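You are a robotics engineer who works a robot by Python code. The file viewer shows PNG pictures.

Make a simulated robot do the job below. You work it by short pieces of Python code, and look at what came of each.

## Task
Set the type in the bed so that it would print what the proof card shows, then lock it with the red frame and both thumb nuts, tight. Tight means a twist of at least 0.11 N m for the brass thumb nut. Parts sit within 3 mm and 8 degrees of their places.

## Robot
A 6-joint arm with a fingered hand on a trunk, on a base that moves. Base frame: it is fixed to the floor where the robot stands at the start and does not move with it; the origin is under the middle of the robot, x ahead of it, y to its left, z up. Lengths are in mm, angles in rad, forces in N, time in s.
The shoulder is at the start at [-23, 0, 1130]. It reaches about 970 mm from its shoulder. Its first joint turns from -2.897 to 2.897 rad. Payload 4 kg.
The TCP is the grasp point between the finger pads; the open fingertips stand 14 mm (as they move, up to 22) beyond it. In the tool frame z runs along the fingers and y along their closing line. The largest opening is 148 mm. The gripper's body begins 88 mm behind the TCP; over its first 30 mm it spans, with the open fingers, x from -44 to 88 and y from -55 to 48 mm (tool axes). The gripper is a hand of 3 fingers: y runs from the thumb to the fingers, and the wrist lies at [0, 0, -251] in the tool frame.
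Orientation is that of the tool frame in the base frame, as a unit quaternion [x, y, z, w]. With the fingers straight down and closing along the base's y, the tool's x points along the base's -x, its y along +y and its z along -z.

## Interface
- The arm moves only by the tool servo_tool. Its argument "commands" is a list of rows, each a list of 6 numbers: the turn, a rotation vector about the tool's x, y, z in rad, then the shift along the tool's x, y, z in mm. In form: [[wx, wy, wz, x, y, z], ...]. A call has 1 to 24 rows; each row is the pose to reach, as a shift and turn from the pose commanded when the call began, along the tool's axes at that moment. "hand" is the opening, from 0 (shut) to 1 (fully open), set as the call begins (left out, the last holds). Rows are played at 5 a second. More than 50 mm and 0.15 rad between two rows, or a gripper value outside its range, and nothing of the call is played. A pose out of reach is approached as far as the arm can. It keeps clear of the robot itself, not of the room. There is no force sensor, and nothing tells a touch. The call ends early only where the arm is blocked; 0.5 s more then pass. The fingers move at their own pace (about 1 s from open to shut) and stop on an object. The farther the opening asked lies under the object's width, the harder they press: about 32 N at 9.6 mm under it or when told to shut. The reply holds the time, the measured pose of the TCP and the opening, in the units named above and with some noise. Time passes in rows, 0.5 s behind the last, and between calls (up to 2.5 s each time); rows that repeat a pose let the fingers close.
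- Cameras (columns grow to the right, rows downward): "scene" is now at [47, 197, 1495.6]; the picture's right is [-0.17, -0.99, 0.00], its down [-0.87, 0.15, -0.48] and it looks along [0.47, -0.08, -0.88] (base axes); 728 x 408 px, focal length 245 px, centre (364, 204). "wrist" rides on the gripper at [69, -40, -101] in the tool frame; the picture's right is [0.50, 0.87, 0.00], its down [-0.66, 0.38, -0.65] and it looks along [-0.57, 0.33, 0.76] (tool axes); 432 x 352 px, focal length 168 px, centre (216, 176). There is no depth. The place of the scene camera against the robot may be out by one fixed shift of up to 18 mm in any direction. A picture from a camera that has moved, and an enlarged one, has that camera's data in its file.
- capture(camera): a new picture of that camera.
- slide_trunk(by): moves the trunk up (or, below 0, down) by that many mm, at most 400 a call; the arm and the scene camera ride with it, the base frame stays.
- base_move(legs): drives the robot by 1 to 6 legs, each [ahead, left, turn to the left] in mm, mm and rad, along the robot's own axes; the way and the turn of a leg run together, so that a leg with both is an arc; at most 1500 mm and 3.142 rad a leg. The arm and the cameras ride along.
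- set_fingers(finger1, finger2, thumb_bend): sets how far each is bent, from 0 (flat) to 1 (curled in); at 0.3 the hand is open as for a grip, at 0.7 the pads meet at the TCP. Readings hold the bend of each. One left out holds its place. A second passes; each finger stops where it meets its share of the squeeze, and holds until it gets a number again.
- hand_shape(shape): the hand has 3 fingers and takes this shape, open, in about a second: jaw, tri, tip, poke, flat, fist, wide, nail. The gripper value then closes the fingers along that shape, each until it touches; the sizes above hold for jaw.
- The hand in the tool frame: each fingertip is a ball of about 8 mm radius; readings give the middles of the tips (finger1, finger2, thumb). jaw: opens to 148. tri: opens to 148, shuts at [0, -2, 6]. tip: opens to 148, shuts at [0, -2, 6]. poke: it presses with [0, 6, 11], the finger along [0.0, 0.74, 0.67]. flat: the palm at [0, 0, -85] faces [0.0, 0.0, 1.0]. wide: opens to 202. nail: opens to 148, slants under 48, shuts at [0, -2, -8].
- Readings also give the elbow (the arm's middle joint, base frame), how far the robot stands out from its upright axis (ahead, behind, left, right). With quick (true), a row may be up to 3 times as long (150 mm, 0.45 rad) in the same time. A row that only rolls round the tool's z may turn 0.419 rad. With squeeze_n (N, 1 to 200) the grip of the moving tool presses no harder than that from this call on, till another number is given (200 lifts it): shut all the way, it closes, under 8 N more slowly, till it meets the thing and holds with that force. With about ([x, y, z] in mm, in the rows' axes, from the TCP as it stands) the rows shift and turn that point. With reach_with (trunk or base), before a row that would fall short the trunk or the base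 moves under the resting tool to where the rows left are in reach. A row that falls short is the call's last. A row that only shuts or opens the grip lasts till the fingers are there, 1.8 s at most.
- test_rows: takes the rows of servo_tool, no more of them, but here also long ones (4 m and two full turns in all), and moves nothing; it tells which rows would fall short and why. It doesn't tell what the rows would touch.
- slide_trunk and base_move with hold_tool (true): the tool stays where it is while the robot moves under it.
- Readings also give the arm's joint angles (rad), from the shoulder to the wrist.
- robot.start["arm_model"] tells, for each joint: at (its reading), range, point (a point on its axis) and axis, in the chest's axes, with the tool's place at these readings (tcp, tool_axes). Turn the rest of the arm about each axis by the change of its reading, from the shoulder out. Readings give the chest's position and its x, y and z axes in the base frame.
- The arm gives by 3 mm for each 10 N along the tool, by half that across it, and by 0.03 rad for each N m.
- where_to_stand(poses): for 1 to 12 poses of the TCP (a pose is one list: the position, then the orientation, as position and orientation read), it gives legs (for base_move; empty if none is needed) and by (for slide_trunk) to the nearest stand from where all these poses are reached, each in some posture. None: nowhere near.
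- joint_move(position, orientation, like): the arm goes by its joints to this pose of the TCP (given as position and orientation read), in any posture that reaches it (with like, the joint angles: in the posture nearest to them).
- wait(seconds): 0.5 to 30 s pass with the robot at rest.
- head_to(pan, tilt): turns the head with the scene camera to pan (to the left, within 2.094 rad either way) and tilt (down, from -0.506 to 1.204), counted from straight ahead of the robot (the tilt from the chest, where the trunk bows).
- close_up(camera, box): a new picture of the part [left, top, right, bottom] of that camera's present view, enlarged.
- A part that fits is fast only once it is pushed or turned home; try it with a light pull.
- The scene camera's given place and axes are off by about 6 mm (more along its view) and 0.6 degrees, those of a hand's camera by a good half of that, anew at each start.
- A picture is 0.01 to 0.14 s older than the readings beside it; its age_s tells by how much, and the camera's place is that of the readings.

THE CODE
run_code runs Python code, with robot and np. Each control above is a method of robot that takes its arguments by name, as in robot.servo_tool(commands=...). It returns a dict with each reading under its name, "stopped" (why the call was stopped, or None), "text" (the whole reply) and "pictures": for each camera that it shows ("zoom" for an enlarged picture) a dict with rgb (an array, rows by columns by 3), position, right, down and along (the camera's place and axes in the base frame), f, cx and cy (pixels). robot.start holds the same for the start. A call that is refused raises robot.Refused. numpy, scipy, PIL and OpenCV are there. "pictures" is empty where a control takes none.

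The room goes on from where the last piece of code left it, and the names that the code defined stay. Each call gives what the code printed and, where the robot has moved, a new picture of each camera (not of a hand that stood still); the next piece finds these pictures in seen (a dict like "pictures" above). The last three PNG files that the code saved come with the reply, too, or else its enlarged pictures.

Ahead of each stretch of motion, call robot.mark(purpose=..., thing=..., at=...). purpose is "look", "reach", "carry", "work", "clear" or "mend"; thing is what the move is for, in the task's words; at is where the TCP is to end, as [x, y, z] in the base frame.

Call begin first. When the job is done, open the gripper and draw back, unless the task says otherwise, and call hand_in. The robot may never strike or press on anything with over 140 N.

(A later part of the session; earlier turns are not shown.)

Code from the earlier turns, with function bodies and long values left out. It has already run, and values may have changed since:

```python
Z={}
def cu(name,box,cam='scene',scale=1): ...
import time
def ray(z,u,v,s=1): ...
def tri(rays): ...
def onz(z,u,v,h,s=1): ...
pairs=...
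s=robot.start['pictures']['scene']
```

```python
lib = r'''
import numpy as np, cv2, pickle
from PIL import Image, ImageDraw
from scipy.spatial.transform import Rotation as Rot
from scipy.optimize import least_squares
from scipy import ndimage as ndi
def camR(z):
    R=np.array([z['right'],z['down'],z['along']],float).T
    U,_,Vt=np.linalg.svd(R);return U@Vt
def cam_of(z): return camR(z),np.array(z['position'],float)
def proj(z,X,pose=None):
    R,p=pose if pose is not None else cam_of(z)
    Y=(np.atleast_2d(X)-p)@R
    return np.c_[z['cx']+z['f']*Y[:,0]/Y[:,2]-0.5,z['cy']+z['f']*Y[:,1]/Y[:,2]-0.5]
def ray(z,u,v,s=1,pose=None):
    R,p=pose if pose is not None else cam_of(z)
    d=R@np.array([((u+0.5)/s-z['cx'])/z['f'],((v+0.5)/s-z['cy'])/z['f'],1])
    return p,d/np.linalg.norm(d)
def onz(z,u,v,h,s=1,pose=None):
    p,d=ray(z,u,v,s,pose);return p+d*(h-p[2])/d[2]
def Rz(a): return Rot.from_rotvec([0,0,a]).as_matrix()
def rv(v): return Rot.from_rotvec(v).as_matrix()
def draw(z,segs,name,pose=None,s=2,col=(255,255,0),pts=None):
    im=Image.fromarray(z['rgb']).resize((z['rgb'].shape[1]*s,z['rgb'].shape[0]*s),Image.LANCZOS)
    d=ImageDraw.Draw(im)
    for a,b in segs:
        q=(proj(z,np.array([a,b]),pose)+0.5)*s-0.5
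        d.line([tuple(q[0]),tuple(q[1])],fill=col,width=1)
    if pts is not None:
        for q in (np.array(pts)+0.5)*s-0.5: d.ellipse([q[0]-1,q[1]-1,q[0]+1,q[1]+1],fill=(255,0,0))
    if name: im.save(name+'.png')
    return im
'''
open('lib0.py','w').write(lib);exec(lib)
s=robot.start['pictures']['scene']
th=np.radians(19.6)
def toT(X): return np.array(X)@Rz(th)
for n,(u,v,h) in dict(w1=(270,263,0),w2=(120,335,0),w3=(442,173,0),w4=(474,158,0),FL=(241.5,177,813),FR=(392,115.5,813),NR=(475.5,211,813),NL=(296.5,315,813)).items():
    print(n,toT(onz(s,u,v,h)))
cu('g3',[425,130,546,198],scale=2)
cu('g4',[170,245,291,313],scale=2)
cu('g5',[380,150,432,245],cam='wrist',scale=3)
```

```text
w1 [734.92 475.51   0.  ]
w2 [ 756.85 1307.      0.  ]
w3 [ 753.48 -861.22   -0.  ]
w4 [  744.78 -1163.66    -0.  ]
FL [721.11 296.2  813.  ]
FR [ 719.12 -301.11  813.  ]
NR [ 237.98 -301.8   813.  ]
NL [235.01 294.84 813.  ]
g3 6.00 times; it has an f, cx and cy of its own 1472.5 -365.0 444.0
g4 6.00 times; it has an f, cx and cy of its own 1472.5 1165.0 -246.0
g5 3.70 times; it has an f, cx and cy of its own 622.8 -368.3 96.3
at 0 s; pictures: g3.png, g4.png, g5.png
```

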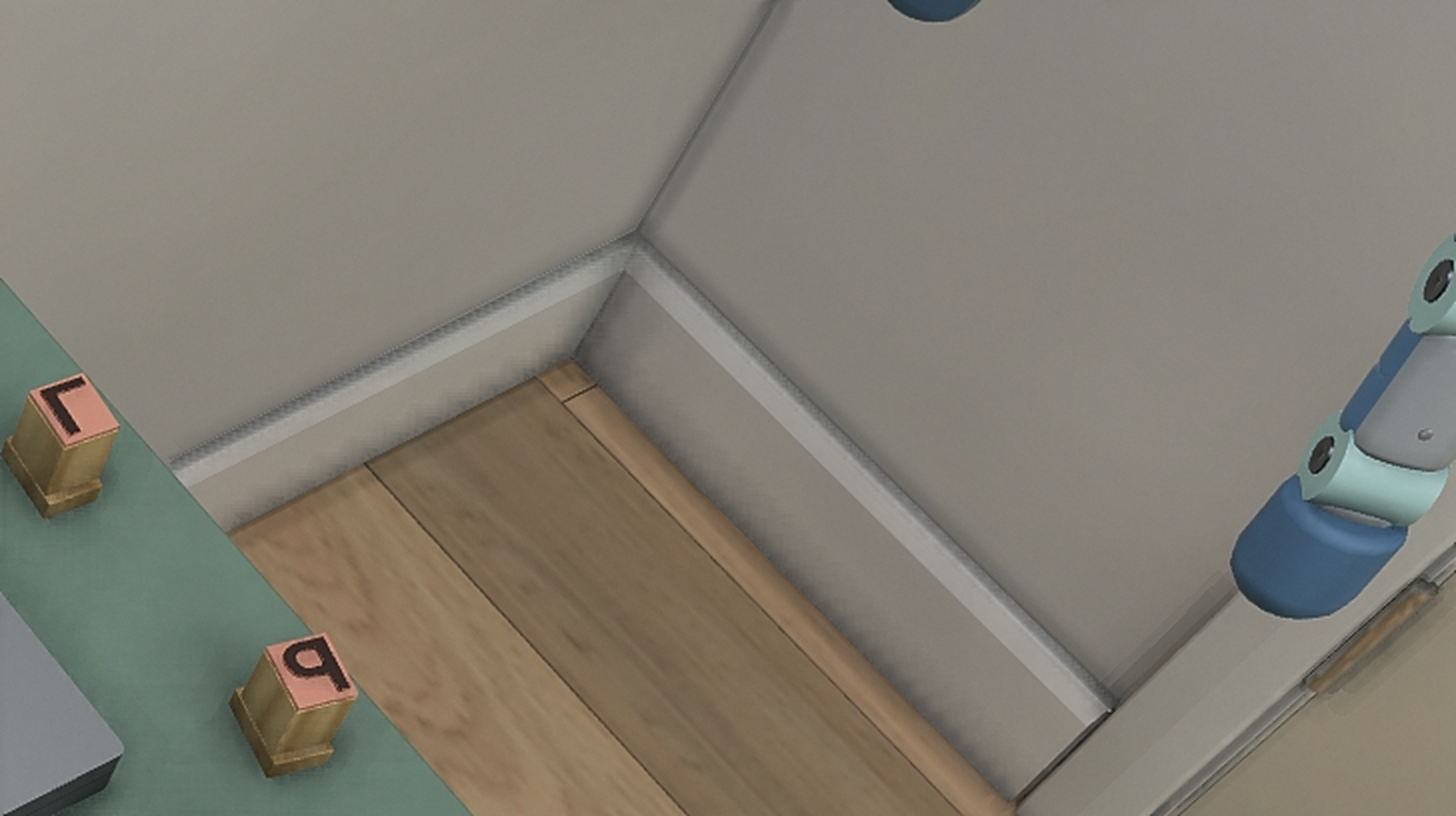

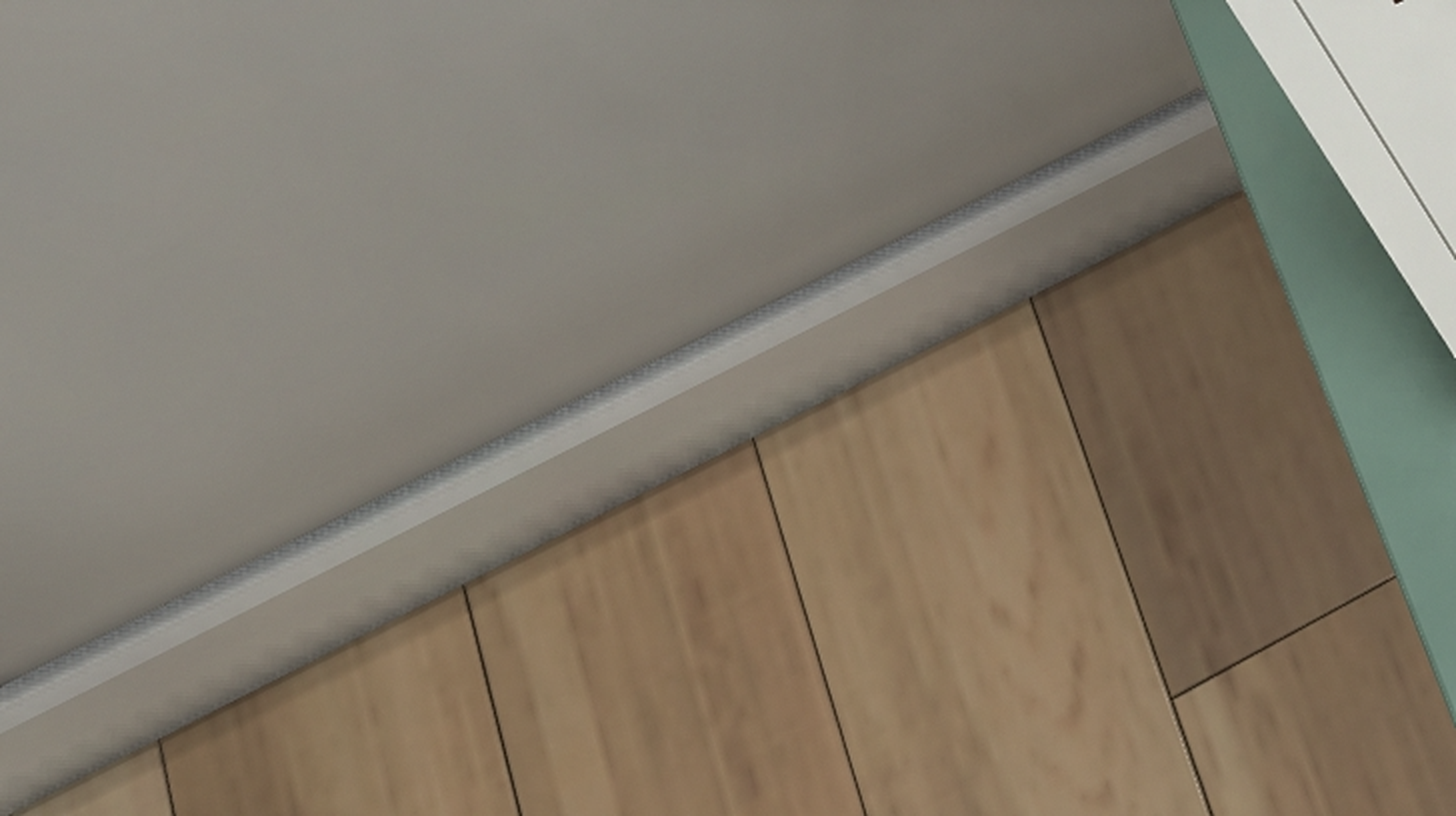

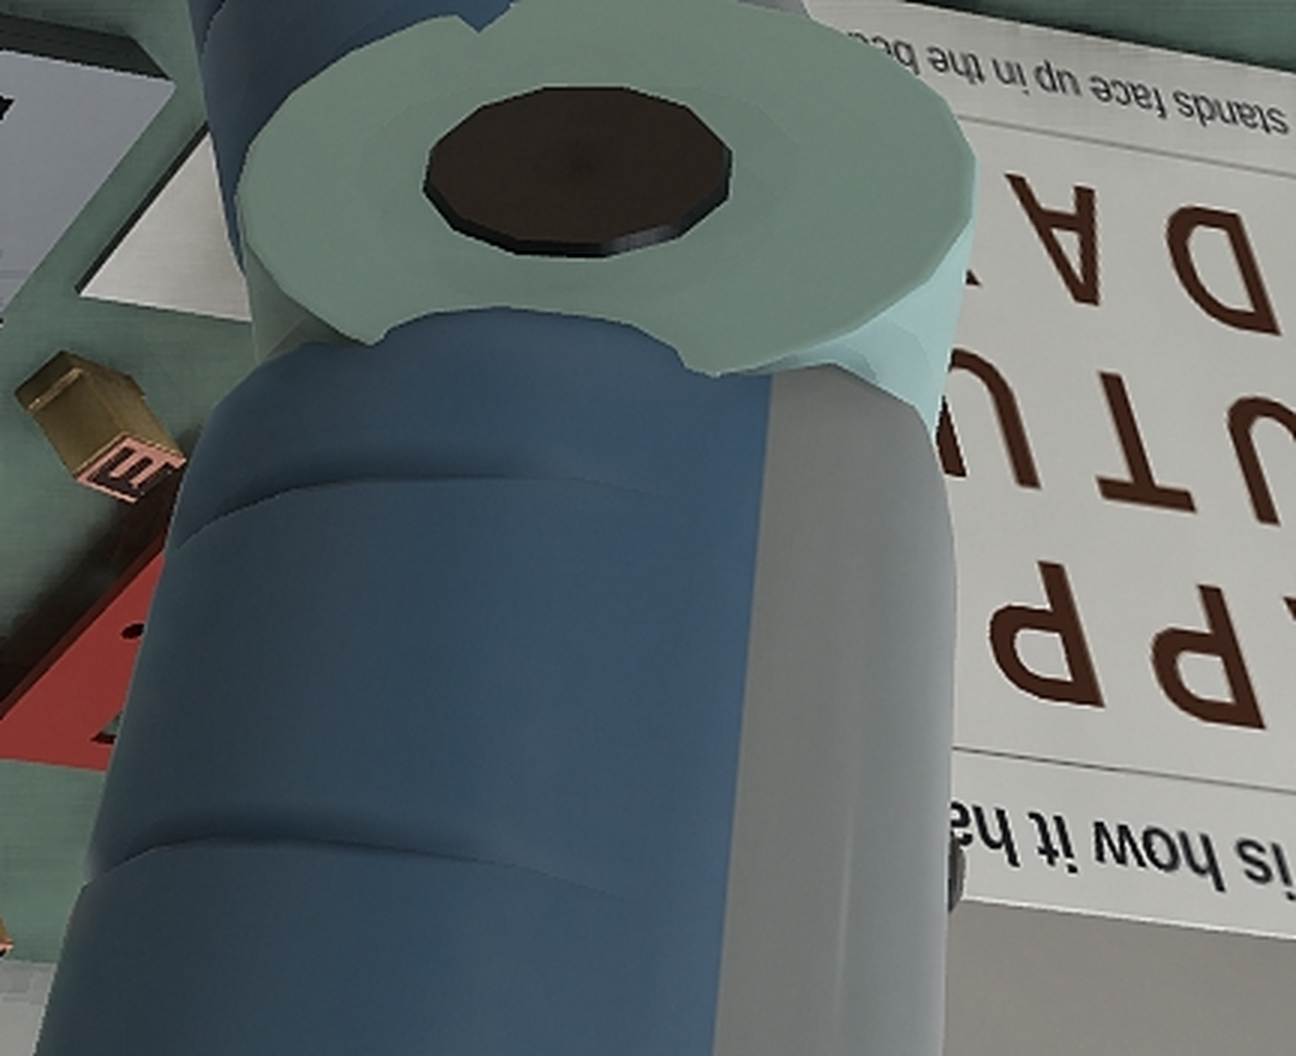

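```python
def pink_faces(z,minA=300):
    im=z['rgb'].astype(float)
    r,g,b=im[...,0],im[...,1],im[...,2]
    m=(r>g*1.22)&(r<g*1.75)&(b>g*0.78)&(b<g*1.05)&(r>110)
    m=ndi.binary_opening(m,iterations=1)
    m2=ndi.binary_closing(m,iterations=6)
    lab,n=ndi.label(m2);out=[]
    for i in range(1,n+1):
        ys,xs=np.nonzero((lab==i))
        if len(xs)<minA: continue
        if xs.min()<=6 or ys.min()<=6 or xs.max()>=im.shape[1]-7 or ys.max()>=im.shape[0]-7: continue
        out.append(np.c_[xs,ys])
    return out
ZT=844.0
found=[]
for nm in ['a1','a2','a3','a5','a6']:
    z=Z[nm]
    for P in pink_faces(z):
        h=cv2.convexHull(P.astype(np.int32))[:,0]
        W=np.array([onz(z,u,v,ZT)[:2] for u,v in h],np.float32)
        (cx,cy),(w,hh),a=cv2.minAreaRect(W)
        if w<hh: w,hh,a=hh,w,a+90
        if w>26 or hh<12: continue
        if any(np.hypot(cx-f[1],cy-f[2])<8 for f in found): continue
        found.append((nm,cx,cy,np.radians(a),w,hh))
tiles=[]
def rect(z,c,yaw,zt,pose=None,n=150,half=15):
    g=np.linspace(half,-half,n)
    U,V=np.meshgrid(g,g)  # rows: up-dir; cols: left
    X=np.c_[V.ravel(),U.ravel(),np.zeros(n*n)]@Rz(yaw).T+[c[0],c[1],zt]
    q=proj(z,X,pose).reshape(n,n,2).astype(np.float32)
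    return cv2.remap(z['rgb'],q[...,0],q[...,1],cv2.INTER_CUBIC)
for i,f in enumerate(found):
    t=rect(Z[f[0]],f[1:3],f[3],ZT).copy()
    cv2.putText(t,str(i),(2,16),0,0.6,(255,255,0),2);tiles.append(t)
    print(i,f[0],toT([f[1],f[2],0])[:2],round(np.degrees(f[3]-th)),round(f[4],1),round(f[5],1))
while len(tiles)%7: tiles.append(np.zeros_like(tiles[0]))
Image.fromarray(np.vstack([np.hstack(tiles[i:i+7]) for i in range(0,len(tiles),7)])).save('tiles.png')
for nm,u,v in [('g3',232,530),('g3',575,358),('g4',1242,193),('g4',15,812)]: print('skirt',toT(onz(Z[nm],u,v,0,2)))
print('card bl',toT(onz(Z['a5'],265,619,815,2)),'br',toT(onz(Z['a5'],1270,70,815,2)))
for a in [(('a4',1172,0),('g5',0,0))]: pass
print(toT(tri([ray(Z['a4'],890,370,2),ray(Z['g5'],992,640,3)])[0]))
print(toT(tri([ray(Z['a4'],776,367,2),ray(Z['g5'],1105,706,3)])[0]),toT(tri([ray(Z['a4'],608,448,2),ray(Z['g5'],1266,729,3)])[0]),toT(tri([ray(Z['a5'],416,265,2),ray(Z['g5'],1281,335,3)])[0]))
```

```text
0 a1 [ 680.18 -252.95] 98 19.7 17.2
1 a1 [ 678.43 -142.91] 81 19.7 17.2
2 a1 [ 633.95 -201.12] -6 19.9 16.9
3 a1 [691.3  -44.62] 85 20.1 17.7
4 a1 [ 626.4  -153.82] 32 19.7 17.1
5 a1 [ 529.17 -246.97] 5 19.8 16.6
6 a1 [613.72 -85.13] 127 20.0 17.0
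7 a1 [667.87  26.56] 137 19.7 17.0
8 a1 [629.59 -28.71] 147 19.7 17.5
9 a1 [ 524.8 -182.1] 80 20.0 17.0
10 a1 [ 554.11 -120.74] 43 20.2 17.0
11 a1 [610.48  26.3 ] 64 19.9 17.3
12 a1 [557.75 -37.54] 115 19.7 16.9
13 a2 [ 439.21 -270.05] -7 19.6 17.3
14 a2 [ 339.96 -273.08] -14 20.5 17.9
15 a2 [ 291.53 -224.49] 77 20.0 17.0
16 a3 [676.77 115.11] -1 20.2 17.3
17 a3 [546.48  28.57] 1 19.9 16.9
18 a3 [618.92 156.38] 123 19.7 17.0
19 a5 [271.64 176.05] 103 20.7 17.2
20 a6 [299.8  -50.11] 114 19.9 17.3
skirt [ 742.17 -868.22    0.  ]
skirt [  741.   -1143.13     0.  ]
skirt [740.35 455.16   0.  ]
skirt [ 741.9  1051.43    0.  ]
card bl [307.67 265.11 815.  ] br [308.55   2.03 815.  ]
[373.79 105.91 949.42]
[379.52 127.09 959.36] [379.39 163.7  960.01] [336.08 200.2  885.75]
at 0 s; pictures: tiles.png
```

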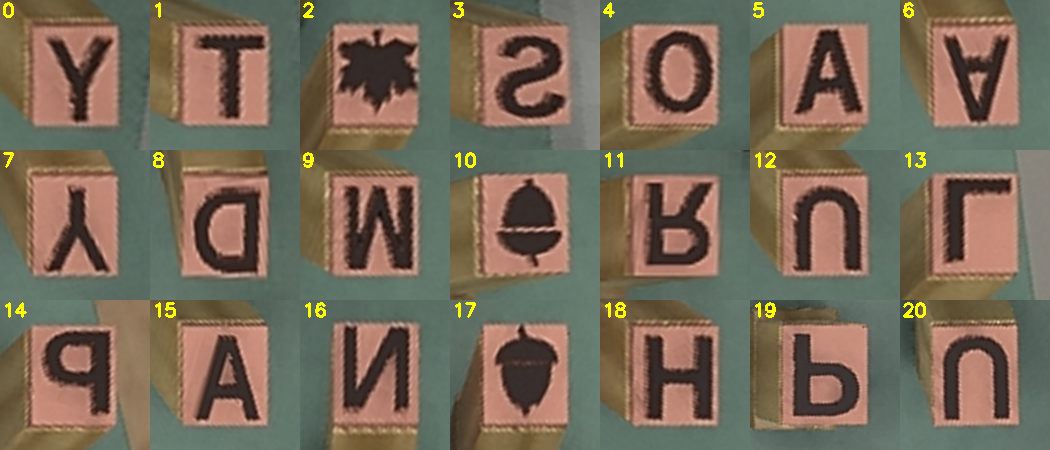

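```python
def fromT(X): return np.array(X)@Rz(th).T
def onplane(z,u,v,p0,n,s=1,pose=None):
    p,d=ray(z,u,v,s,pose);return p+d*((p0-p)@n)/(d@n)
p0=fromT([379.45,150,959.7]);n=fromT([np.cos(np.radians(30.2)),0,-np.sin(np.radians(30.2))])
for nm,u,v in [('a5',265,619),('a5',1270,70),('a4',27,531),('a2',176,314),('a3',1376,434)]:
    print('card',toT(onplane(Z[nm],u,v,p0,n,2)))
# wall
p,d=ray(Z['g3'],637,232,2);p=toT(p);d=toT(d)
for h in (80,100,120,140): print(h,p+d*(h-p[2])/d[2])
# frame hole and corner by two views
print('frame hole',toT(tri([ray(Z['a3'],916,550,2),ray(Z['w3'],901,665,3)])[0]))
print('frame corner',toT(tri([ray(Z['a3'],864,360,2),ray(Z['w3'],724,794,3)])[0]))
for h in (835,845):
  print([toT(onz(Z[nm],u,v,h,2)) for nm,u,v in [('a4',189,351),('a4',796,71),('a3',176,663),('a3',864,360),('a3',313,649),('a3',776,442),('a3',808,503),('a3',343,713)]])
print('stand corner',toT(onz(Z['w3'],842,312,816,3)),toT(onz(Z['w3'],975,140,816,3)),'E',toT(onz(Z['w3'],895,494,844,3)))
print('studs',toT([398.4,99.01,851.5]),toT([454.29,-58.43,848.6]))
# hand model overlay
st=robot.start;Rt=Rot.from_quat(st['orientation']).as_matrix();pt=np.array(st['position'])
Rc_t=Rt.T@camR(st['pictures']['wrist']);pc_t=Rt.T@(st['pictures']['wrist']['position']-pt)
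print(Rc_t,pc_t)
def boxsegs(c,R,h):
    S=[]
    for ax in range(3):
        o=[i for i in range(3) if i!=ax]
        for a in(-1,1):
            for b in(-1,1):
                p=np.zeros(3);p[o[0]]=a*h[o[0]];p[o[1]]=b*h[o[1]];q=p.copy();p[ax]=-h[ax];q[ax]=h[ax]
                S.append((c+R@p,c+R@q))
    return S
def circ(c,r,R=np.eye(3),n=24):
    P=[c+R@np.array([r*np.cos(a),r*np.sin(a),0]) for a in np.linspace(0,2*np.pi,n+1)]
    return list(zip(P[:-1],P[1:]))
S=boxsegs(pc_t-Rc_t[:,2]*12,Rc_t,[12,10,12])+circ(np.array([0,0,-100.]),48)+circ(np.array([0,0,-150.]),36)+circ(np.array([0,0,-180.]),36)
for t in st['fingertips']: S+=circ(np.array(t),8)
S=[(pt+Rt@a,pt+Rt@b) for a,b in S]
cu('f4',[470,30,712,166]);draw(Z['f4'],S,'f4')
```

```text
card [303.54 263.11 829.27]
card [304.11   5.78 830.25]
card [400.48 262.88 995.83]
card [400.35   5.08 995.61]
card [400.35   5.08 995.61]
80 [  764.07 -1172.92    80.  ]
100 [  754.83 -1153.95   100.  ]
120 [  745.6  -1134.98   120.  ]
140 [  736.36 -1116.01   140.  ]
frame hole [515.69  76.67 840.1 ]
frame corner [578.69  62.93 839.  ]
[array([520.82, 242.24, 835.  ]), array([520.72,  75.48, 835.  ]), array([583.46, 255.65, 835.  ]), array([582.92,  61.84, 835.  ]), array([570.14, 223.54, 835.  ]), array([570.16,  93.59, 835.  ]), array([548.27,  94.06, 835.  ]), array([548.49, 223.29, 835.  ])]
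[array([514.6 , 241.14, 845.  ]), array([514.51,  76.9 , 845.  ]), array([576.3 , 254.35, 845.  ]), array([575.77,  63.47, 845.  ]), array([563.18, 222.73, 845.  ]), array([563.2 ,  94.74, 845.  ]), array([541.64,  95.21, 845.  ]), array([541.86, 222.48, 845.  ])]
stand corner [417.83   9.3  816.  ] [365.18   8.51 816.  ] E [449.61  29.44 844.  ]
studs [408.53 -40.37 851.5 ] [ 408.37 -207.44  848.6 ]
[[ 0.5  -0.66 -0.57]
 [ 0.87  0.38  0.33]
 [ 0.   -0.65  0.76]] [  69.58  -38.76 -101.3 ]
f4 3.00 times; it has an f, cx and cy of its own 736.2 -317.0 522.0
at 0 s; pictures: f4.png
```

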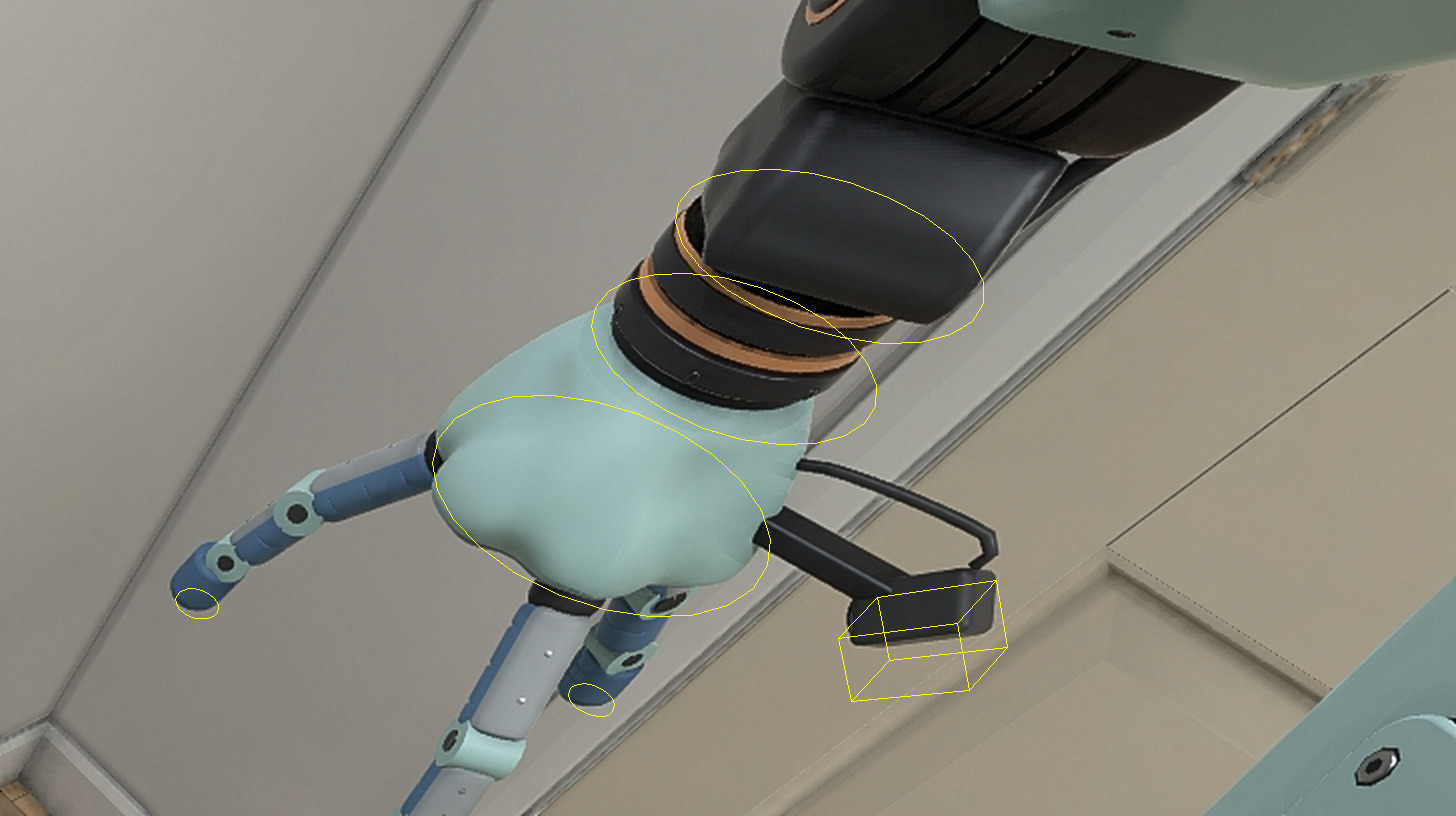

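```python
AM=st['arm_model'];q0=np.array(AM['at']);JP=np.array(AM['point']);JA=np.array(AM['axis']);JR=np.array(AM['range'])
print(np.array(AM['tool_axes']))
def fk(q,chest):
    R=np.eye(3);t=np.zeros(3)
    for i in range(7):
        if i==2: continue
        a=JA[i]/np.linalg.norm(JA[i]);Ri=rv(a*(q[i]-q0[i]))
        t=t+R@(JP[i]-Ri@JP[i]);R=R@Ri
    Rt=R@np.array(AM['tool_axes']).T;p=t+R@np.array(AM['tcp'])
    Rc,pc=chest
    return Rc@Rt,pc+Rc@p
def chest_of(r): return np.array(r['chest axes']).T,np.array(r['chest position'])
print(fk(q0,chest_of(st)))
idx=[0,1,3,4,5,6]
def ik(R,p,chest,qs):
    def f(x):
        q=np.zeros(7);q[idx]=x;Rq,pq=fk(q,chest)
        return np.r_[pq-p,200*Rot.from_matrix(Rq.T@R).as_rotvec()]
    s=least_squares(f,np.array(qs)[idx],method='lm');q=np.zeros(7);q[idx]=s.x
    return q,np.linalg.norm(s.fun)
def toolR(psi,tilt=0):
    # psi: thumb direction in table frame (deg); tilt (deg) leans the hand away from the camera side
    a=np.radians(psi)+th
    y=-np.array([np.cos(a),np.sin(a),0]);z=np.array([0,0,-1.]);x=np.cross(y,z)
    return np.c_[x,y,z]@rv([0,np.radians(tilt),0])
print(toolR(180,15).T@Rz(th))
names=['Y1','T','leaf','S','O','A1','A2','Y2','D','M','ac1','R','U1','L','P1','A3','N','ac2','H','P2','U2']
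flip={'leaf','A2','Y2','M','ac1','U1','P2','U2'}
B={}
for nme,f in zip(names,found):
    up=np.degrees(f[3]-th)+(180 if nme in flip else 0);up=(up+180)%360-180
    B[nme]=dict(p=toT([f[1],f[2],0])[:2],up=up)
B['E']=dict(p=np.array([449.6,29.4]),up=0)
def stand(dx,dy,turn):
    Rc,pc=chest_of(st);o=fromT([dx,dy,0]);return Rz(np.radians(turn))@Rc,o+Rz(np.radians(turn))@pc
def reach(ch):
    for nme,b in list(B.items())+[('pocket',dict(p=np.array([369,-69.]),up=0)),('pocket',dict(p=np.array([369,-179.]),up=0))]:
        if nme in('O','R','L','E'): continue
        psi=b['up']+180;R=toolR(psi);p=fromT([*b['p'],845])+R@[0,15,0]
        d=ch[0].T@(p-ch[1]);az=np.arctan2(d[1],d[0]-30)
        azT=np.degrees(np.arctan2(*(toT(p-ch[1]-ch[0]@[30,0,0])[1::-1])))
        q7=np.radians((180+azT-psi+180)%360-180)
        q,e=ik(R,p,ch,[-az,0.6,0,1.6,0,0.8,q7])
        print(nme,q,round(e,1))
reach(stand(0,0,0))
poses=[list(fromT([*B[k]['p'],845]))+list(Rot.from_matrix(toolR(B[k]['up']+180)).as_quat()) for k in ['Y1','T','S','N','U2','P2','A3','H']]
print(robot.where_to_stand(poses=[[float(x) for x in p] for p in poses])['text'])
```

```text
[[-0.99 -0.   -0.13]
 [-0.    1.   -0.  ]
 [ 0.13  0.   -0.99]]
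(array([[-1., -0.,  0.],
       [-0.,  1.,  0.],
       [-0., -0., -1.]]), array([ 337.22, -235.8 , 1079.17]))
[[ 0.    0.97  0.26]
 [ 1.   -0.    0.  ]
 [ 0.    0.26 -0.97]]
Y1 [-0.    1.39  0.    0.21 -0.    1.37 -2.05] 11.7
T [-0.15  1.25  0.    0.5  -0.02  1.26 -1.61] 0.0
leaf [-0.03  1.04  0.    0.95 -0.    1.02  2.93] 0.0
S [-0.29  1.26  0.    0.51 -0.04  1.26 -1.53] 0.0
A1 [ 0.08  0.88  0.    1.29  0.01  0.84 -0.51] 0.0
A2 [-0.18  0.97  0.    1.1  -0.03  0.94  0.79] 0.0
Y2 [-0.35  1.16  0.    0.71 -0.05  1.15  0.79] 0.0
D [-0.3   0.94  0.    1.18 -0.05  0.9  -2.59] 0.0
M [0.02 0.8  0.   1.48 0.   0.73 1.38] 0.0
ac1 [-0.1   0.8   0.    1.48 -0.02  0.74  2.16] 0.0
U1 [-0.24  0.81  0.    1.45 -0.04  0.76  1.06] 0.0
P1 [ 0.3   0.61  0.    1.93  0.08  0.48 -0.48] 0.0
A3 [ 0.26  0.49  0.    2.23  0.11  0.3  -2.05] 0.0
N [-0.49  1.34  0.    0.35 -0.06  1.34  0.17] 0.0
ac2 [-0.38  0.81  0.    1.47 -0.07  0.74  0.07] 0.0
H [-0.59  0.99  0.    1.1  -0.09  0.95 -1.85] 0.0
P2 [-0.81  0.47  0.    2.39 -0.46  0.21  2.26] 0.0
U2 [-0.13  0.44  0.    2.39 -0.08  0.19  1.01] 0.0
pocket [-0.15  0.52  0.    2.14 -0.06  0.36 -0.14] 0.0
pocket [ 0.09  0.57  0.    2.02  0.03  0.43 -0.46] 0.0
legs: None
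by: None
at 0 s; pictures: scene, wrist
```

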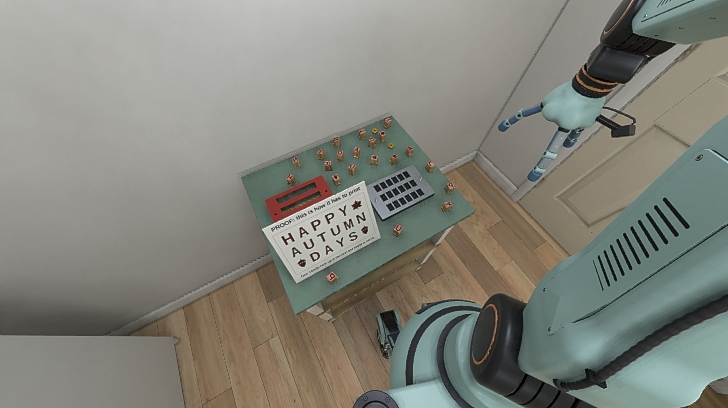

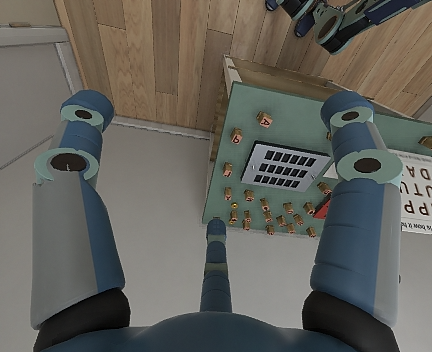

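```python
np.set_printoptions(precision=4)
for k in ['w1','w2','w3','f2','g5']: print(Z[k]['position'],Z[k]['right'],Z[k]['along'])
r=robot.capture(camera='wrist');print(r['text']);print(r.keys())
np.set_printoptions(precision=2)
CMD=[toolR(-90-np.degrees(th)),np.array([338.,-235.8,1078.6])]
print(CMD[0])
def rows_from(cmd,poses):
    R0,p0=cmd;out=[];prev=np.zeros(3)
    for R,p in poses:
        w=Rot.from_matrix(R0.T@R).as_rotvec();n=np.linalg.norm(w)
        if n>1e-6:
            alt=w*(n-2*np.pi)/n
            if np.linalg.norm(alt-prev)<np.linalg.norm(w-prev): w=alt
        prev=w;out.append([float(x) for x in np.r_[w,R0.T@(p-p0)]])
    return out
def tst(pT,psi,tilt=0,off=15):
    R=toolR(psi,tilt);p=fromT(pT)+R@[0,off,0]
    psi0=-90-np.degrees(th)
    P=[(toolR(psi0+(psi-psi0)*s,tilt*s),CMD[1]+(p+[0,0,60]-CMD[1])*s) for s in (0.25,0.5,0.75,1)]+[(R,p)]
    return robot.test_rows(commands=rows_from(CMD,P))['text']
for nm,args in dict(Y1=([680,-253,845],-82),Y1t=([680,-253,845],-82,-8),N=([677,115,845],-181),S=([691,-45,845],-95),nut=([669,-197,826],-180,0,0),U2=([300,-50,845],-246),P2=([272,176,845],-257,10),pk=([369,-69,855],-180,18),ac1=([554,-121,845],-317)).items():
    print(nm,tst(*args))
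```

```text
[ 268.5 -274.7 1179.8] [-0.4997  0.8662 -0.0002] [ 0.5671  0.3269 -0.7559]
[ 268.5 -274.7 1179.8] [-0.4997  0.8662 -0.0002] [ 0.5671  0.3269 -0.7559]
[ 268.5 -274.7 1179.8] [-0.4997  0.8662 -0.0002] [ 0.5671  0.3269 -0.7559]
[ 268.5 -274.7 1179.8] [-0.4997  0.8662 -0.0002] [ 0.5671  0.3269 -0.7559]
[ 268.5 -274.7 1179.8] [-0.4997  0.8662 -0.0002] [ 0.5671  0.3269 -0.7559]
taken
dict_keys(['stopped', 'text', 'taken', 'pictures'])
[[-1. -0.  0.]
 [-0.  1.  0.]
 [ 0.  0. -1.]]
Y1 would fall short: row 4, 5 (row 4: the arm is stretched; short by 22.0 mm and 0.017 rad; no clear posture reaches the last pose from here; it does with the base 100.0 mm ahead and 0.0 to the left; it does with the tool turned by [0.244, -0.471, 0.0] rad about the base axes; with reach_with the robot looks for a place from which the rows are in reach)
fingertips at the last pose, as now bent (base frame): [[636.0, 6.0, 839.0], [762.0, 72.0, 839.0], [756.0, -70.0, 839.0]]
Y1t every row is in reach
fingertips at the last pose, as now bent (base frame): [[637.0, 7.0, 829.0], [762.0, 72.0, 849.0], [757.0, -69.0, 839.0]]
N every row is in reach
fingertips at the last pose, as now bent (base frame): [[629.0, 420.0, 839.0], [674.0, 286.0, 839.0], [535.0, 314.0, 839.0]]
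S every row is in reach
fingertips at the last pose, as now bent (base frame): [[583.0, 225.0, 839.0], [720.0, 261.0, 839.0], [682.0, 124.0, 839.0]]
nut every row is in reach
fingertips at the last pose, as now bent (base frame): [[711.0, 119.0, 820.0], [758.0, -15.0, 820.0], [619.0, 11.0, 820.0]]
U2 every row is in reach
fingertips at the last pose, as now bent (base frame): [[389.0, 62.0, 839.0], [286.0, -36.0, 839.0], [253.0, 102.0, 839.0]]
P2 would fall short: row 3, 4, 5 (row 3: joint 3 at its end (1 is at the shoulder); short by 9.0 mm and 0.052 rad; another posture of the arm reaches the last pose; with reach_with the robot looks for a place from which the rows are in reach)
fingertips at the last pose, as now bent (base frame): [[287.0, 248.0, 851.0], [169.0, 172.0, 827.0], [161.0, 314.0, 839.0]]
pk every row is in reach
fingertips at the last pose, as now bent (base frame): [[400.0, 143.0, 871.0], [445.0, 15.0, 827.0], [307.0, 38.0, 849.0]]
ac1 every row is in reach
fingertips at the last pose, as now bent (base frame): [[599.0, -11.0, 839.0], [473.0, 55.0, 839.0], [593.0, 131.0, 839.0]]
at 0 s; pictures: scene, wrist
```

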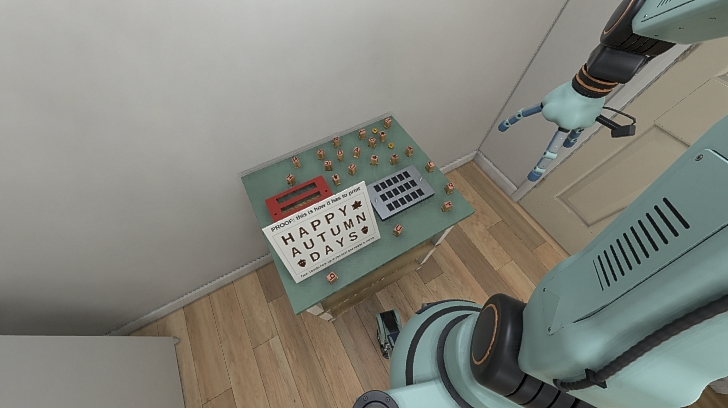

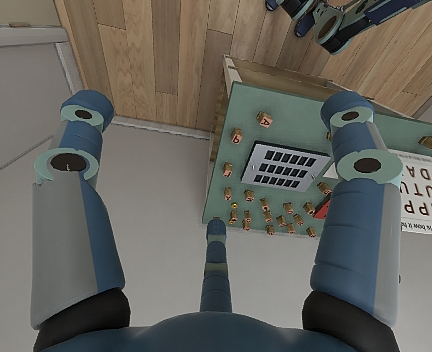

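```python
LOG=[]
STATE=np.array([*toT(CMD[1]),-90-np.degrees(th),0.0])   # TCP in table frame, psi, tilt
def pose_of(s): return toolR(s[3],s[4]),fromT(s[:3])
def resample(path,vmax=40,wmax=0.135,ease=(2,2),nmin=2):
    # path: dense array of states; returns rows spaced within the limits, easing in and out
    path=np.array(path,float);d=np.diff(path,axis=0)
    c=np.maximum(np.linalg.norm(d[:,:3],axis=1)/vmax,np.radians(np.hypot(d[:,3],d[:,4]))/wmax)+1e-9
    s=np.r_[0,np.cumsum(c)];L=s[-1]
    n=nmin
    while True:
        w=np.array([min(1,(i+1)/(ease[0]+1),(n-i)/(ease[1]+1)) for i in range(n)])
        if w.sum()>=L: break
        n+=1
    t=np.cumsum(w)/w.sum()*L
    return np.c_[[np.interp(t,s,path[:,k]) for k in range(5)]].T
def bez(P,n=200):
    P=np.array(P,float);t=np.linspace(0,1,n)[:,None];Q=[np.repeat(p[None],n,0) for p in P]
    while len(Q)>1: Q=[a*(1-t)+b*t for a,b in zip(Q[:-1],Q[1:])]
    return Q[0]
def play(states,**kw):
    global STATE,last
    states=list(states)
    while states:
        k=len(states) if len(states)<=24 else int(np.ceil(len(states)/np.ceil(len(states)/24)))
        part,states=states[:k],states[k:]
        rows=rows_from(pose_of(STATE),[pose_of(s) for s in part])
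        r=robot.servo_tool(commands=rows,**kw);kw={}
        STATE=np.array(part[-1],float);last=r;LOG.append((STATE.copy(),{a:b for a,b in r.items() if a!='pictures'}))
        if r['stopped']:
            print('STOPPED',r['text']);raise RuntimeError('stopped')
    return r
def mark(purpose,thing,s): robot.mark(purpose=purpose,thing=thing,at=[float(round(x,1)) for x in fromT(s[:3])])
def mosaic(cam,box,k=6):
    W,H=(432,352) if cam=='wrist' else (728,408)
    tw,tht=(72*6//k,int(352/k)) if cam=='wrist' else ({6:121,4:182,3:242}[k],408//k)
    l,t,rr,bb=[int(x) for x in (np.floor(box[0]),np.floor(box[1]),np.ceil(box[2]),np.ceil(box[3]))]
    l=max(l,0);t=max(t,1);rr=min(rr,W);bb=min(bb,H-1)
    nx=max(1,int(np.ceil((rr-l)/tw)));ny=max(1,int(np.ceil((bb-t)/tht)))
    xs=[min(max(0,x),W-tw) for x in (np.round(np.linspace(l,rr-tw,nx)).astype(int) if nx>1 else [(l+rr-tw)//2])]
    ys=[min(max(1,y),H-tht-1) for y in (np.round(np.linspace(t,bb-tht,ny)).astype(int) if ny>1 else [(t+bb-tht)//2])]
    T=[robot.close_up(camera=cam,box=[int(x),int(y),int(x+tw),int(y+tht)])['pictures']['zoom'] for y in ys for x in xs]
    cx=max(z['cx'] for z in T);cy=max(z['cy'] for z in T)
    off=[(cx-z['cx'],cy-z['cy']) for z in T]
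    assert all(abs(a-round(a))<0.11 and abs(b-round(b))<0.11 for a,b in off) and len({z['f'] for z in T})==1,(off,[z['f'] for z in T])
    off=[(int(round(a)),int(round(b))) for a,b in off]
    im=np.zeros((max(b for a,b in off)+H,max(a for a,b in off)+W,3),np.uint8)
    for z,(a,b) in zip(T,off): im[b:b+H,a:a+W]=z['rgb']
    out=dict(T[0]);out.update(rgb=im,cx=cx,cy=cy,state=STATE.copy(),spread=np.ptp([z['position'] for z in T],axis=0))
    return out
def save(z,name,s=1):
    im=Image.fromarray(z['rgb'])
    if s!=1: im=im.resize((int(im.width*s),int(im.height*s)),Image.LANCZOS)
    im.save(name+'.png')
t0=time.time();Z['m0']=mosaic('wrist',[200,105,345,245]);print(time.time()-t0,Z['m0']['f'],Z['m0']['rgb'].shape)
Z['s0']=mosaic('scene',[280,110,465,245]);print(Z['s0']['f'])
mark('reach','acorn type',[543,-131,880])
r=play(resample(bez([STATE,[370,-175,985,-180,0]]),ease=(2,1)),hand=0.2,squeeze_n=8)
print(r['text'])
Z['m1']=mosaic('wrist',[0,0,432,352],k=4);save(Z['m1'],'m1',0.8);print(Z['m1']['spread'])
```

```text
7.4259912967681885 1008.5 (844, 870, 3)
1472.5
clock: 2.7
position: [406.0, -40.1, 983.6]
orientation: [0.576, 0.817, 0.0, -0.002]
finger_gap: 30.8
shape: jaw
bend: [0.66, 0.66, 0.61]
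fingertips: [[14.7, 9.0, 3.9], [-15.0, 8.8, 4.3], [-0.1, -22.7, 4.8]]
joint angles: [0.099, 0.243, 0.0, 2.035, 0.019, 0.738, -0.452]
elbow: [145.9, -10.4, 1466.3]
joints allow a turn about the tool's z of: [3.491, -2.443]
trunk travel left (down, up): [-279.0, 37.0]
robot x, y, heading: [1.8, -1.2, -0.0]
stands out: [459.0, 275.0, 344.0, 260.0]
chest position: [-53.1, 0.2, 1134.7]
chest axes: [[0.9919, 0.0, -0.1272], [0.0, 1.0, 0.0], [0.1272, 0.0, 0.9919]]
head pan, tilt: [-0.171, 1.075]
[0. 0. 0.]
at 3 s; pictures: scene, wrist, m1.png
```

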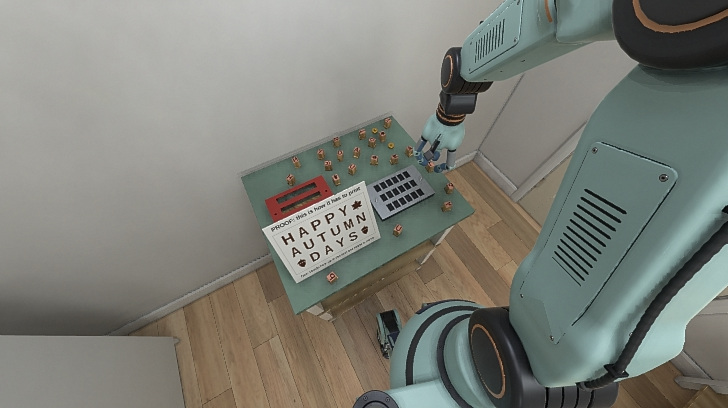

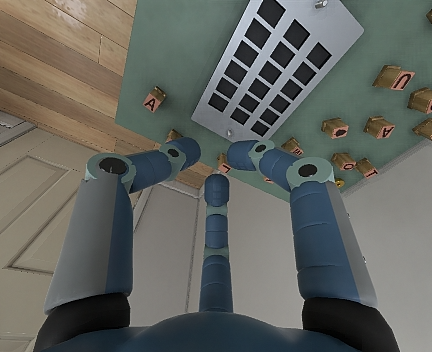

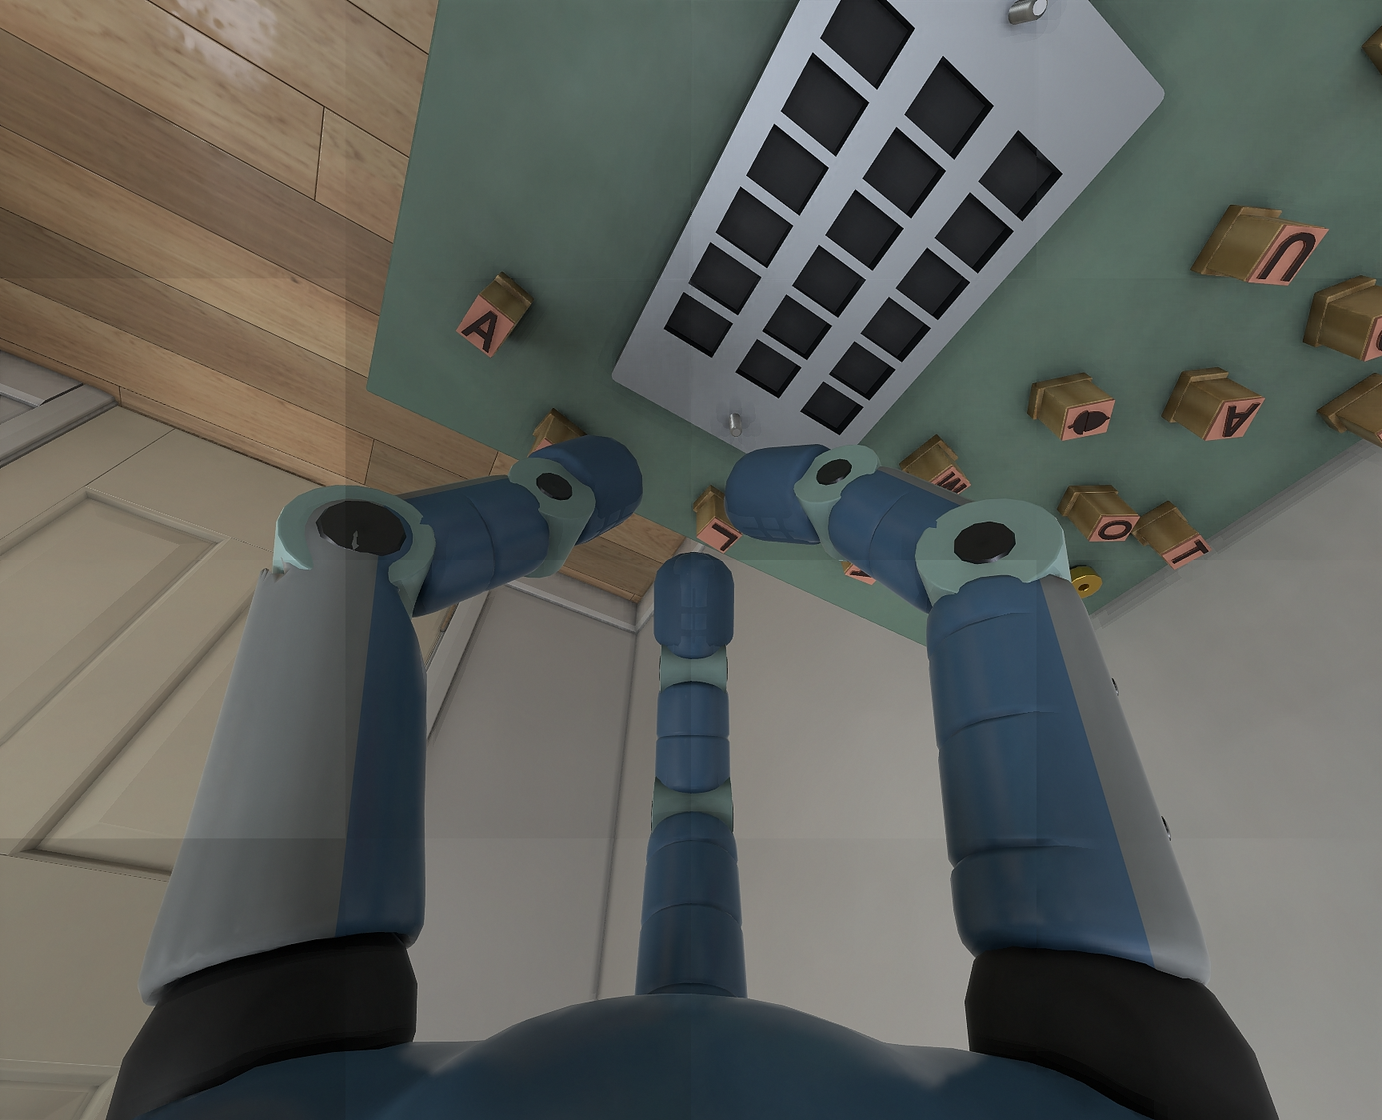

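```python
z=Z['m1']
# nominal mount
a=np.radians(-30);pcn=np.array([80*np.cos(a),80*np.sin(a),-101.3])
np.set_printoptions(precision=4)
Rt,pt=pose_of(STATE);print(Rt.T@camR(z),Rt.T@(z['position']-pt))
Rt0,pt0=toolR(-90-np.degrees(th)),np.array([338.,-235.8,1078.6]);print(Rt0.T@camR(Z['m0']),Rt0.T@(Z['m0']['position']-pt0))
np.set_printoptions(precision=2)
RCN=Rt0.T@camR(Z['m0'])
poseT=(RCN,pcn)
for nm,u,v,n,d in [('th PIP',360,525,[1,0,0],11),('th DIP',553,486,[1,0,0],10),('f1 PIP',984,543,[.5,-.866,0],11),('f1 DIP',834,471,[.5,-.866,0],10)]:
    n=np.array(n);X=onplane(z,u,v,n*d,n,0.8,poseT);print(nm,X,np.linalg.norm((X-n*d)[:2]))
Z['ft']=mosaic('wrist',[150,125,285,215]);save(Z['ft'],'ft',1.6)
cu('fs',[395,110,516,178],scale=2)
```

```text
[[ 0.4991 -0.6569 -0.5651]
 [ 0.8665  0.3775  0.3265]
 [-0.0012 -0.6527  0.7576]] [  71.2062  -40.9519 -101.2   ]
[[ 0.4997 -0.6547 -0.5671]
 [ 0.8662  0.3779  0.327 ]
 [ 0.0002 -0.6546  0.756 ]] [  69.5  -38.9 -101.2]
th PIP [ 11.   -56.1  -45.44] 56.09629987305488
th DIP [ 10.   -34.76 -18.55] 34.75848481238459
f1 PIP [ 49.76  16.03 -46.1 ] 51.10262489057893
f1 DIP [ 36.63   9.6  -14.85] 36.52042488379105
fs 6.00 times; it has an f, cx and cy of its own 1472.5 -185.0 564.0
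at 3 s; pictures: ft.png, fs.png
```

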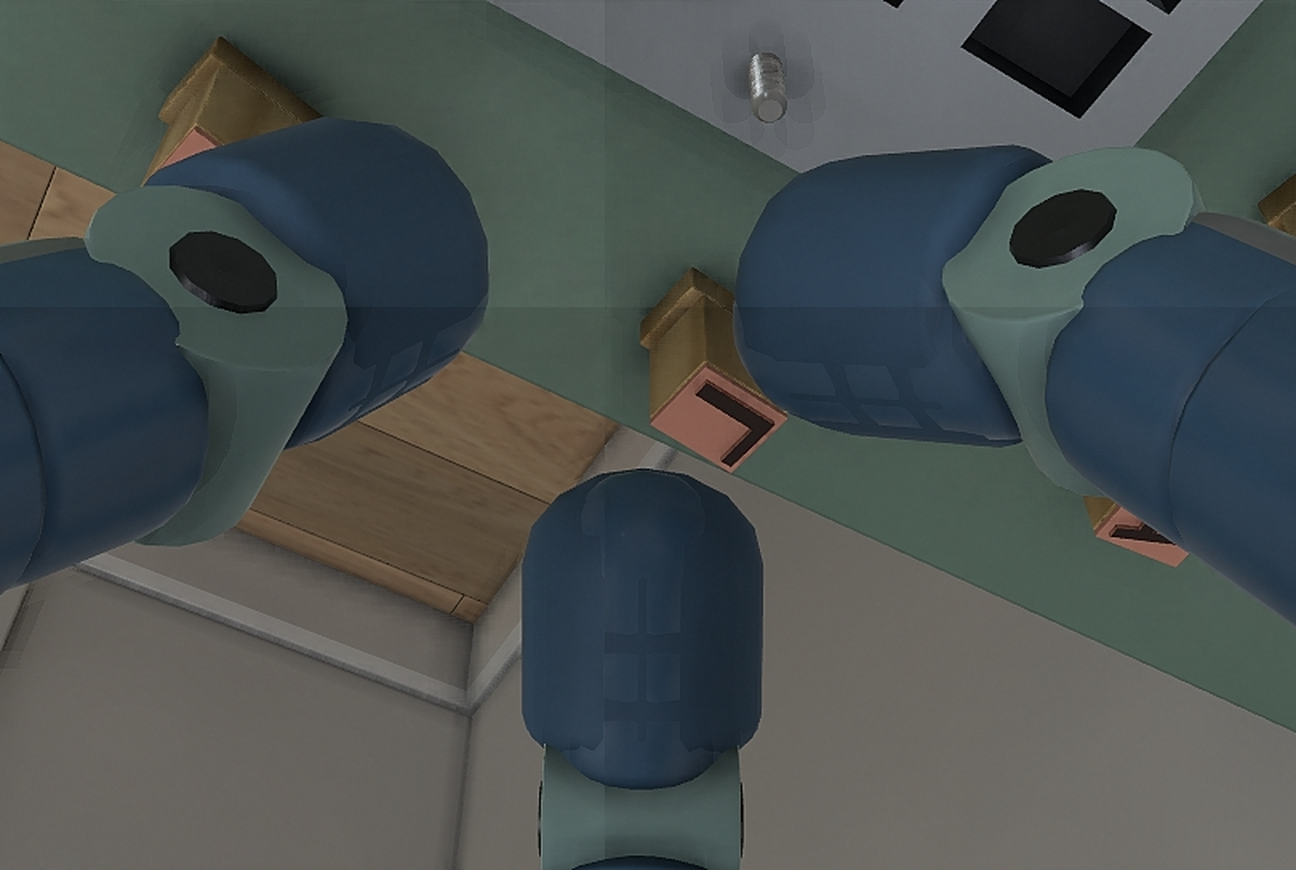

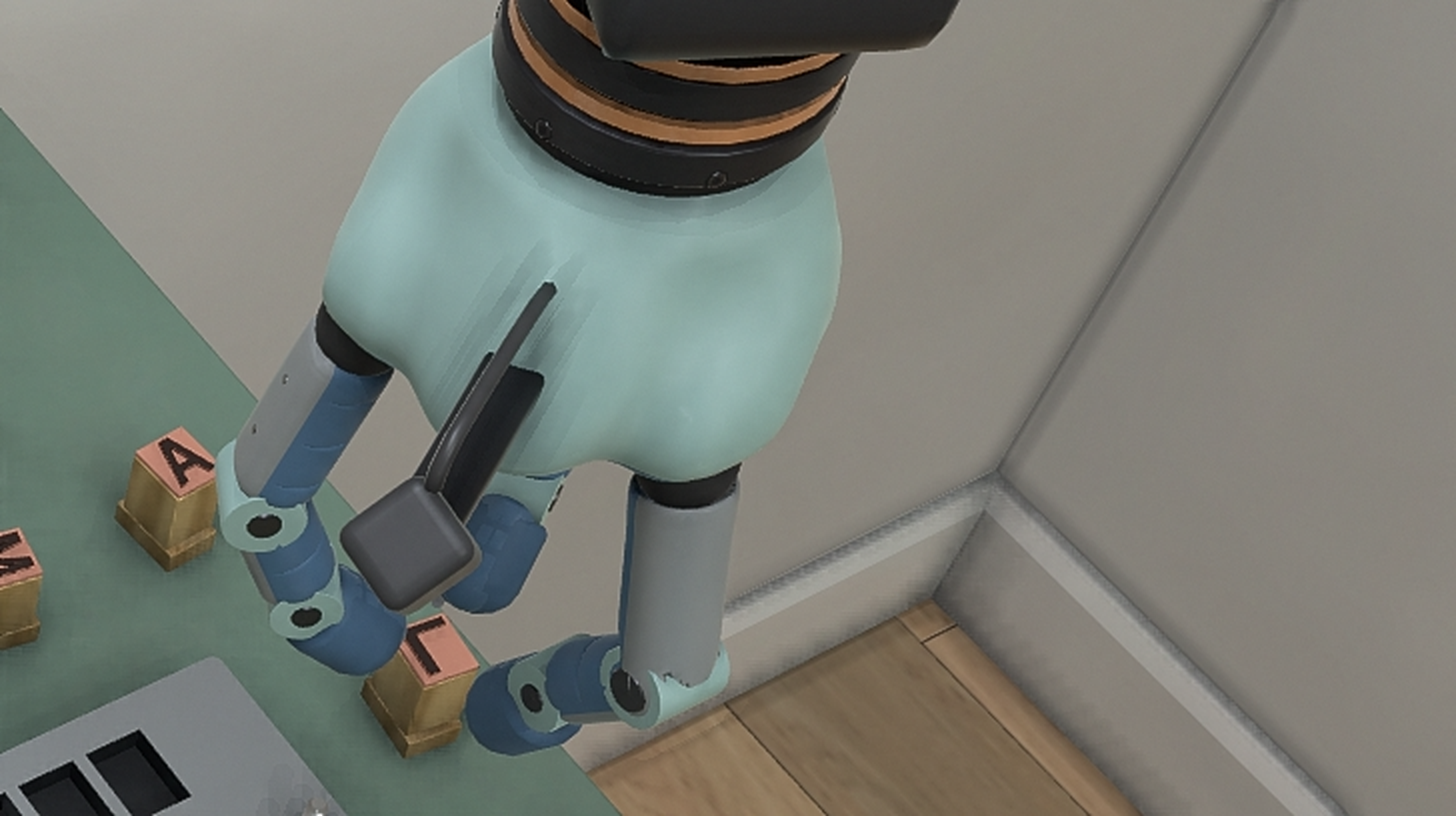

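```python
Z['s1']=mosaic('scene',[360,160,440,225])
r=play(resample(bez([STATE,[470,-145,930,-250,0]]),ease=(1,1)))
print(r['text'])
Z['m2']=mosaic('wrist',[0,0,432,260],k=4);save(Z['m2'],'m2',0.8)
```

```text
clock: 5.3
position: [489.9, 21.8, 931.0]
orientation: [0.941, 0.338, -0.001, 0.0]
finger_gap: 30.8
shape: jaw
bend: [0.62, 0.62, 0.61]
fingertips: [[20.1, 12.2, 6.5], [-20.8, 11.7, 5.4], [0.2, -22.6, 6.8]]
joint angles: [-0.044, 0.506, 0.0, 1.768, -0.012, 0.74, 0.932]
elbow: [226.5, 10.4, 1411.2]
joints allow a turn about the tool's z of: [2.094, -3.84]
trunk travel left (down, up): [-279.0, 37.0]
robot x, y, heading: [1.8, -1.2, -0.0]
stands out: [555.0, 274.0, 344.0, 260.0]
chest position: [-53.0, 0.2, 1134.7]
chest axes: [[0.9919, 0.0, -0.1274], [0.0, 1.0, 0.0], [0.1274, 0.0, 0.9919]]
head pan, tilt: [-0.171, 1.075]
at 5 s; pictures: scene, wrist, m2.png
```

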